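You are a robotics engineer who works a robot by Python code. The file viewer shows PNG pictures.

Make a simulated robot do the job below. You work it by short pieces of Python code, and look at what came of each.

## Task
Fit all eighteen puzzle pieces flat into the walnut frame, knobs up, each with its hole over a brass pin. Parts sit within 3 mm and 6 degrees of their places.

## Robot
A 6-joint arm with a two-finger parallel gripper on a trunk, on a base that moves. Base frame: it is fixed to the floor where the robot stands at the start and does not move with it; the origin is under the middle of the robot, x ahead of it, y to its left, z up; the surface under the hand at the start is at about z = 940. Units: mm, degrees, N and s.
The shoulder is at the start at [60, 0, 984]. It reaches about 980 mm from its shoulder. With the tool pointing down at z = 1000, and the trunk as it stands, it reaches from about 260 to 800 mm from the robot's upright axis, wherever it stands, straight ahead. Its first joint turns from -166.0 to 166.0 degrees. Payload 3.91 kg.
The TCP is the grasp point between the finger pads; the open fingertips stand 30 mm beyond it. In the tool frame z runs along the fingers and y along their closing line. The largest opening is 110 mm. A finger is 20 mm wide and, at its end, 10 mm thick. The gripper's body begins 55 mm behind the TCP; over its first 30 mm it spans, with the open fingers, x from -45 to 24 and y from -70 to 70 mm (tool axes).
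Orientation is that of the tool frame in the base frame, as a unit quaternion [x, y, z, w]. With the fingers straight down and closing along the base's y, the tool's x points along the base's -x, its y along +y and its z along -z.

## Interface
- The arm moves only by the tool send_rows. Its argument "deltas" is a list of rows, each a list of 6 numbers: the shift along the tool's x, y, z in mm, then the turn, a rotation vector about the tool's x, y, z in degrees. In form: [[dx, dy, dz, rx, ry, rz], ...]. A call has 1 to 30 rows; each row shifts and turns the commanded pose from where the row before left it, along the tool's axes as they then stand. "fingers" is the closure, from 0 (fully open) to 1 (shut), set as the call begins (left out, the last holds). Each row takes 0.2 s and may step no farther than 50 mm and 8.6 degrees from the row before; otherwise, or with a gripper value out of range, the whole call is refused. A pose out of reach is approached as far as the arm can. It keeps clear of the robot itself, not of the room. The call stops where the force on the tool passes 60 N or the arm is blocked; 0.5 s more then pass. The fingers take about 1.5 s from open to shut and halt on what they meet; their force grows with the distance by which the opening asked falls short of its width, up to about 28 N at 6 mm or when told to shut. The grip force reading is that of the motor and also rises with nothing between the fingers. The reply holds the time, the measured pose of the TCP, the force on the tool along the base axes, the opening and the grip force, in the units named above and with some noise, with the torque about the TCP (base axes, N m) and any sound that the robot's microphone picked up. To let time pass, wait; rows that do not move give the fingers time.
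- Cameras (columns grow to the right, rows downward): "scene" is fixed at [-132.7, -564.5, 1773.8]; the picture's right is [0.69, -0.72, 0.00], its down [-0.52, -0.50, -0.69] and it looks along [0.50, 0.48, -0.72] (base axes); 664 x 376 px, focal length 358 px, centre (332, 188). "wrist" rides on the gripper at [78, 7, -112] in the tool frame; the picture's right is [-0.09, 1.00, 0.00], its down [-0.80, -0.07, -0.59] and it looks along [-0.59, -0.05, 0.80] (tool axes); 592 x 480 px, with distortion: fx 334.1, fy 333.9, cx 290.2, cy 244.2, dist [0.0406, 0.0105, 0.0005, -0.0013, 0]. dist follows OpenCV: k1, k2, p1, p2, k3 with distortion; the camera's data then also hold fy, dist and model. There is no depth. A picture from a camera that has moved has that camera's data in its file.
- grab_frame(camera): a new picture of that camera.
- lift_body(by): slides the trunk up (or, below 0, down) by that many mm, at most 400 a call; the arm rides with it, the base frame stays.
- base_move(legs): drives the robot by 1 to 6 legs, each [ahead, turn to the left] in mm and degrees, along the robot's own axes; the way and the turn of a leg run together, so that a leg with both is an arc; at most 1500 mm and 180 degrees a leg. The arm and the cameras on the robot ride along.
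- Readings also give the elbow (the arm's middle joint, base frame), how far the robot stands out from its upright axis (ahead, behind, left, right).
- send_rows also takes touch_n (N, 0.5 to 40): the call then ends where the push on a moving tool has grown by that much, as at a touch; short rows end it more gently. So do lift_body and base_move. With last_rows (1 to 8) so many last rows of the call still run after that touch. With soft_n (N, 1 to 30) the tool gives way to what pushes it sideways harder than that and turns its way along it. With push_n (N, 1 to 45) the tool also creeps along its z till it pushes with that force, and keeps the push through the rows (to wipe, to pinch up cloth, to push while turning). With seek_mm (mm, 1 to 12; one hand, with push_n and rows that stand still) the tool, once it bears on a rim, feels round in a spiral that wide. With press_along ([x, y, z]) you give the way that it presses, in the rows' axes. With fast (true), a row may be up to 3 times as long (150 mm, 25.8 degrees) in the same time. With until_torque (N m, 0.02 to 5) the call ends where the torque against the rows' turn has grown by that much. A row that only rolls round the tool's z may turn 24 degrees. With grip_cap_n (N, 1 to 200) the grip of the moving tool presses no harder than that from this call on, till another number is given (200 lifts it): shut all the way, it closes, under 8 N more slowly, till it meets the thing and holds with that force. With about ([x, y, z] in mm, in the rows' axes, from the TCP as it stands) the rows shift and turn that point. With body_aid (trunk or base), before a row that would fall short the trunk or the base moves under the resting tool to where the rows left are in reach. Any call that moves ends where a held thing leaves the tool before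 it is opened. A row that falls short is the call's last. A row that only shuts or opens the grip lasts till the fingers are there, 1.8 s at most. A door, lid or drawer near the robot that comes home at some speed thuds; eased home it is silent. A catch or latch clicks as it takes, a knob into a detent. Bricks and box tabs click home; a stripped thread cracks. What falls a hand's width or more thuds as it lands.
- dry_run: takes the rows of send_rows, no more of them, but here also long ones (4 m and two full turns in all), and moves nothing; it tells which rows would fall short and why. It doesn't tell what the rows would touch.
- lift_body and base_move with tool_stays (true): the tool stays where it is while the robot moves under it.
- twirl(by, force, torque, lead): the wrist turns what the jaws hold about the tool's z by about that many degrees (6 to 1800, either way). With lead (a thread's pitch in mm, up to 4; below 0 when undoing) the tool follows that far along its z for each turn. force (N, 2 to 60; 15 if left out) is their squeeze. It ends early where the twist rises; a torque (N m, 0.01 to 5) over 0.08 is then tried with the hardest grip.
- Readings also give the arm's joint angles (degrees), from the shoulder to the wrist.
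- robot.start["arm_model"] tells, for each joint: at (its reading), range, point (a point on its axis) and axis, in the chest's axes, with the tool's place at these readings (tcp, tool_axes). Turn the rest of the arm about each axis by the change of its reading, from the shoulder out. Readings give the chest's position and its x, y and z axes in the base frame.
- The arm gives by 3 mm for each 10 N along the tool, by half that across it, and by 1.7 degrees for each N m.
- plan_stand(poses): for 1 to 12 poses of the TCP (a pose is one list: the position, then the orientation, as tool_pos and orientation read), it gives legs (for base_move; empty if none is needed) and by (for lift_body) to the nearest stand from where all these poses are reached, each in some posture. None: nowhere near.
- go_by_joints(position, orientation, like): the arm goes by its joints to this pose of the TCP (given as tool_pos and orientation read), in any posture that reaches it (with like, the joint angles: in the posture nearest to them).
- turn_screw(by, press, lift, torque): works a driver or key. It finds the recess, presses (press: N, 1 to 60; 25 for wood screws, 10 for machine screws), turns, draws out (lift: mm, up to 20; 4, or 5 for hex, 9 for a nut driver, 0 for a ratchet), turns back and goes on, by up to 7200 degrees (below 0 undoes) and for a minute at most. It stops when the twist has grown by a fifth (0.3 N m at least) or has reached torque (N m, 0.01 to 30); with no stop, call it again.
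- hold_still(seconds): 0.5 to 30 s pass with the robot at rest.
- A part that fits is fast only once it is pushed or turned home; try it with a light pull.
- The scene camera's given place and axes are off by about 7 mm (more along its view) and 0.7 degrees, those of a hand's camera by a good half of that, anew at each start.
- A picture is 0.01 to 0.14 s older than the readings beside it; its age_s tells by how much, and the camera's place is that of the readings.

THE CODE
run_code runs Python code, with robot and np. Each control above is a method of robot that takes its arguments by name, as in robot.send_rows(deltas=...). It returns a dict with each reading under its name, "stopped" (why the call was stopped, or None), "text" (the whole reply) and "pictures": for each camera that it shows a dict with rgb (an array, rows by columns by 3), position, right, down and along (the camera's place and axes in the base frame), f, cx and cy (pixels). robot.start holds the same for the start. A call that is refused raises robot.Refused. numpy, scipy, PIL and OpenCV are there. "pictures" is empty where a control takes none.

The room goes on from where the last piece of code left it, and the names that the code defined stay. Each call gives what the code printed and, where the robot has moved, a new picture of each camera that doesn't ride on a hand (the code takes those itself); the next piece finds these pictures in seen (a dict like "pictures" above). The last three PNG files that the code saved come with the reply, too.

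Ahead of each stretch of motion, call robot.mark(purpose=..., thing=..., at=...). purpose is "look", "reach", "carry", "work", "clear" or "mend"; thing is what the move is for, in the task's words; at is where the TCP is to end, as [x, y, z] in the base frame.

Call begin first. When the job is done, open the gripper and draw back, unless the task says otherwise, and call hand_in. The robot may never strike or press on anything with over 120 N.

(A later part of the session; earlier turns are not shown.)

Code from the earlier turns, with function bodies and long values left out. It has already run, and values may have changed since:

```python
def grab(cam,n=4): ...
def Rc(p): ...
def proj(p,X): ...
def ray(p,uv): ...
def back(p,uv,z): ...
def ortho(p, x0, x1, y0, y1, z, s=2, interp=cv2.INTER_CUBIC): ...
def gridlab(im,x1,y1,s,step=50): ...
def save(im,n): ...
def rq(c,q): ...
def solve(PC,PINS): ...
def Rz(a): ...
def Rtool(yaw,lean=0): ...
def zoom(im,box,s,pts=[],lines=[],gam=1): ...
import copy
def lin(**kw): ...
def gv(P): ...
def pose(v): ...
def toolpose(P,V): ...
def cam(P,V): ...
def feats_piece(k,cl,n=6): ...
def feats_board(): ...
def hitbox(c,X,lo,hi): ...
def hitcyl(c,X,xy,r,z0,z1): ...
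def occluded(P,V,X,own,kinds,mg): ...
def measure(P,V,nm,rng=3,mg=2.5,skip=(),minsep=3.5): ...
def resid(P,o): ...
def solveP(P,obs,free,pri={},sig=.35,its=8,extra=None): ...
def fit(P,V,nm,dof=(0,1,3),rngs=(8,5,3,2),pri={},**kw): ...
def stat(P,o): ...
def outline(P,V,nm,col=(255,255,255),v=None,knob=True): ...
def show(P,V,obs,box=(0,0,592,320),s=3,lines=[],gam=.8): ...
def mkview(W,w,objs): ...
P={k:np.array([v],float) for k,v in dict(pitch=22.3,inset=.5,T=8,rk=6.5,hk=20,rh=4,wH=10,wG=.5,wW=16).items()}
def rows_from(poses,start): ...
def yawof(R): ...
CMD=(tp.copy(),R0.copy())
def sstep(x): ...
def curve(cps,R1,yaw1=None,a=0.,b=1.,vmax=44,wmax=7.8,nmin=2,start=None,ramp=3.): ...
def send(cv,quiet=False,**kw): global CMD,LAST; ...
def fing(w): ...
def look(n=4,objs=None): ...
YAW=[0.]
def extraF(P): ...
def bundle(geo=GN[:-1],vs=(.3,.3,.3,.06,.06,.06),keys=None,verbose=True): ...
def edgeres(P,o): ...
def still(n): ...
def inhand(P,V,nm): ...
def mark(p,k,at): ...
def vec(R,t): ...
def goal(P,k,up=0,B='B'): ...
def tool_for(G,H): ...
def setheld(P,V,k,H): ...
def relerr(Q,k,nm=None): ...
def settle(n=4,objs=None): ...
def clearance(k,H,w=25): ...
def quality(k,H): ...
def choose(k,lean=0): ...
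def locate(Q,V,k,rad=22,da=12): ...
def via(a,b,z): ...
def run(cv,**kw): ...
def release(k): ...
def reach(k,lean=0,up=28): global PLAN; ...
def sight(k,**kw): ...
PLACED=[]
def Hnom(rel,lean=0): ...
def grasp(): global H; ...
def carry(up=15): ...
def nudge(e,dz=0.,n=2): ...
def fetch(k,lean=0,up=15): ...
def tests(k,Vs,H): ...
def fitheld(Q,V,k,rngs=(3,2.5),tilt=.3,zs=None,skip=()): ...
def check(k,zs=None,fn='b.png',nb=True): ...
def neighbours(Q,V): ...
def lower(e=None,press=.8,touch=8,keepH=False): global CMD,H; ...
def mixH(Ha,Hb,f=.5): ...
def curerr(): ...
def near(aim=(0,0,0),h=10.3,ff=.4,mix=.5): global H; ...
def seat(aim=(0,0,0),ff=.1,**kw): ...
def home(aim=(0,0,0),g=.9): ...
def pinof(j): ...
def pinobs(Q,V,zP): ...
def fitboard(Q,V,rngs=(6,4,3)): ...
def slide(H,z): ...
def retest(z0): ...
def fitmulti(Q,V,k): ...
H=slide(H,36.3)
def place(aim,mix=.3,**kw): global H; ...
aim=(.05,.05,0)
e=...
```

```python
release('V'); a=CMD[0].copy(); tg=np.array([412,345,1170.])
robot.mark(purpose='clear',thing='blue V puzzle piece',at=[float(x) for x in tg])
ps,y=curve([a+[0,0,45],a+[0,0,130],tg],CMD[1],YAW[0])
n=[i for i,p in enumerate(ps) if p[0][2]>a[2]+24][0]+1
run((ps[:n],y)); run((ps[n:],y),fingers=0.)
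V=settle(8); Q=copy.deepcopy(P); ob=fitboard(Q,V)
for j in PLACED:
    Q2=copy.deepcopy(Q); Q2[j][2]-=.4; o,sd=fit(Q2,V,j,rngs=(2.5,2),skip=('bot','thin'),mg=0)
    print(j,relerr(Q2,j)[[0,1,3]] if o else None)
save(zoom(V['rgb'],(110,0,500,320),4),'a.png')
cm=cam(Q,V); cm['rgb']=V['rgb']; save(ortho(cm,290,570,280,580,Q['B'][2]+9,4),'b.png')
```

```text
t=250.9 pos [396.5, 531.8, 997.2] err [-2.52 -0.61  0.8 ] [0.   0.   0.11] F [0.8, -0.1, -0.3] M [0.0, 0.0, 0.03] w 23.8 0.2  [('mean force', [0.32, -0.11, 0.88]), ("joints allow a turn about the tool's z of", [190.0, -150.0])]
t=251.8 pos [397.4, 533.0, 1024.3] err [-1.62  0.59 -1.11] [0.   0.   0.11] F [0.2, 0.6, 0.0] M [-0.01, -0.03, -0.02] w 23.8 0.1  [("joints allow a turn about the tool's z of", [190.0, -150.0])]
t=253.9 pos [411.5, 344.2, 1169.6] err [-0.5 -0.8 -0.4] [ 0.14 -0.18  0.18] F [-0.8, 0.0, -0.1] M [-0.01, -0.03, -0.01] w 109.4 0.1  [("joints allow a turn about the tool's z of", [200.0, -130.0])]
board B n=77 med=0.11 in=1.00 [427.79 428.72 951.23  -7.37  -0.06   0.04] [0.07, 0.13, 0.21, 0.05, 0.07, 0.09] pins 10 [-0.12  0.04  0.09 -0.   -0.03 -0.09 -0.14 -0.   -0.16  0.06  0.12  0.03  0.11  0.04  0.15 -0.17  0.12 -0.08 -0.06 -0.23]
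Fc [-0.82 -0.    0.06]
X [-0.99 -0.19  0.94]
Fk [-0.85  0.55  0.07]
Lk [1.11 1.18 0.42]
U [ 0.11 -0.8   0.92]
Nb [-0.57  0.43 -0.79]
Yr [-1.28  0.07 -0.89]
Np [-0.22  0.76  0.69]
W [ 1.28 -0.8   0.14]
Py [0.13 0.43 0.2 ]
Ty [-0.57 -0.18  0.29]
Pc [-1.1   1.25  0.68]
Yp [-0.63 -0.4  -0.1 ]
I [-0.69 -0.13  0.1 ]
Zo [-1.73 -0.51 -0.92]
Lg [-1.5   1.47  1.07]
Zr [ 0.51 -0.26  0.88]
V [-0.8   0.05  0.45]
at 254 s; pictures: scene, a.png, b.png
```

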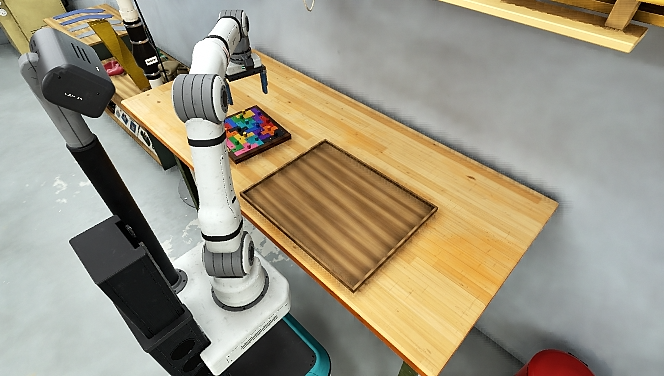

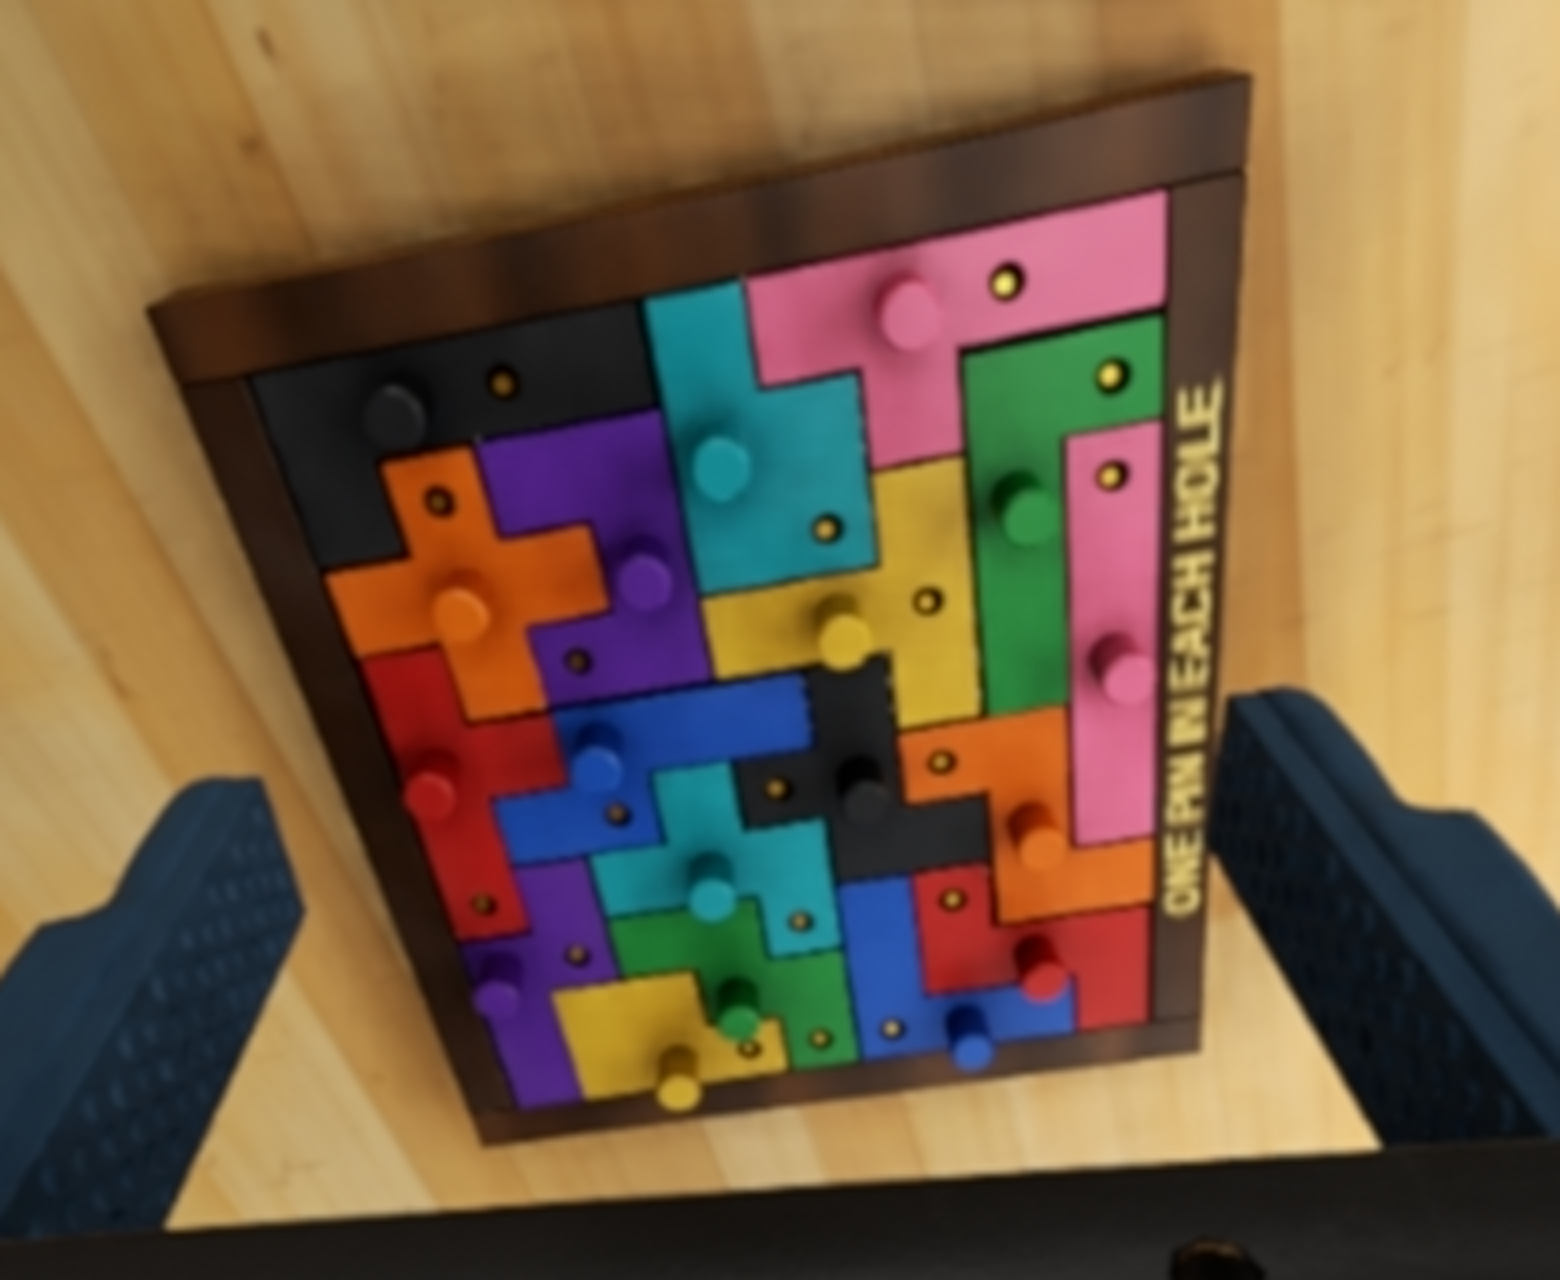

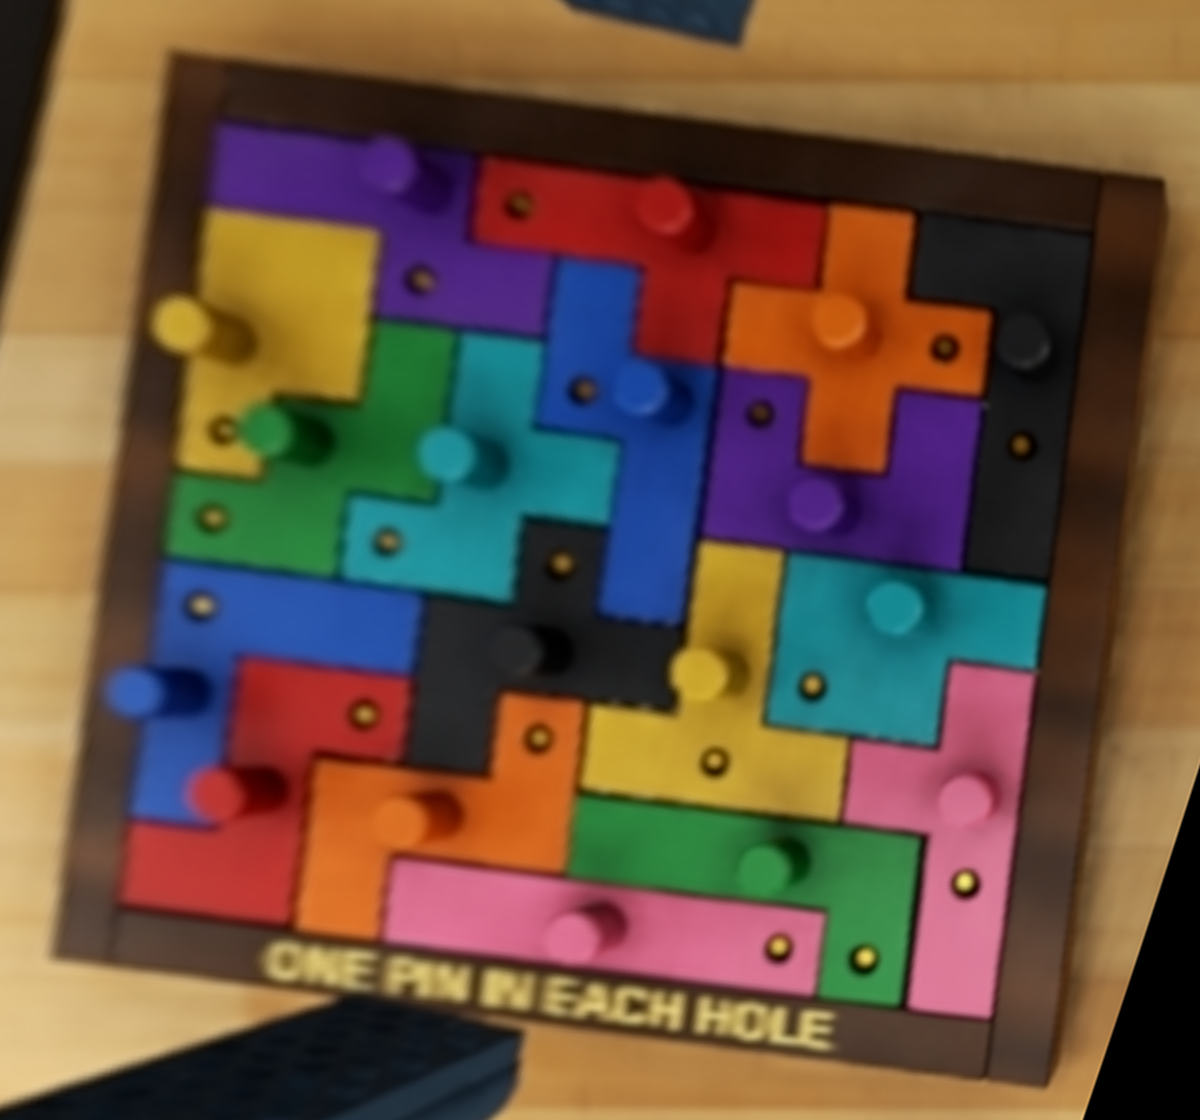

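Request:
hand_in()

```text
Handed in.
```

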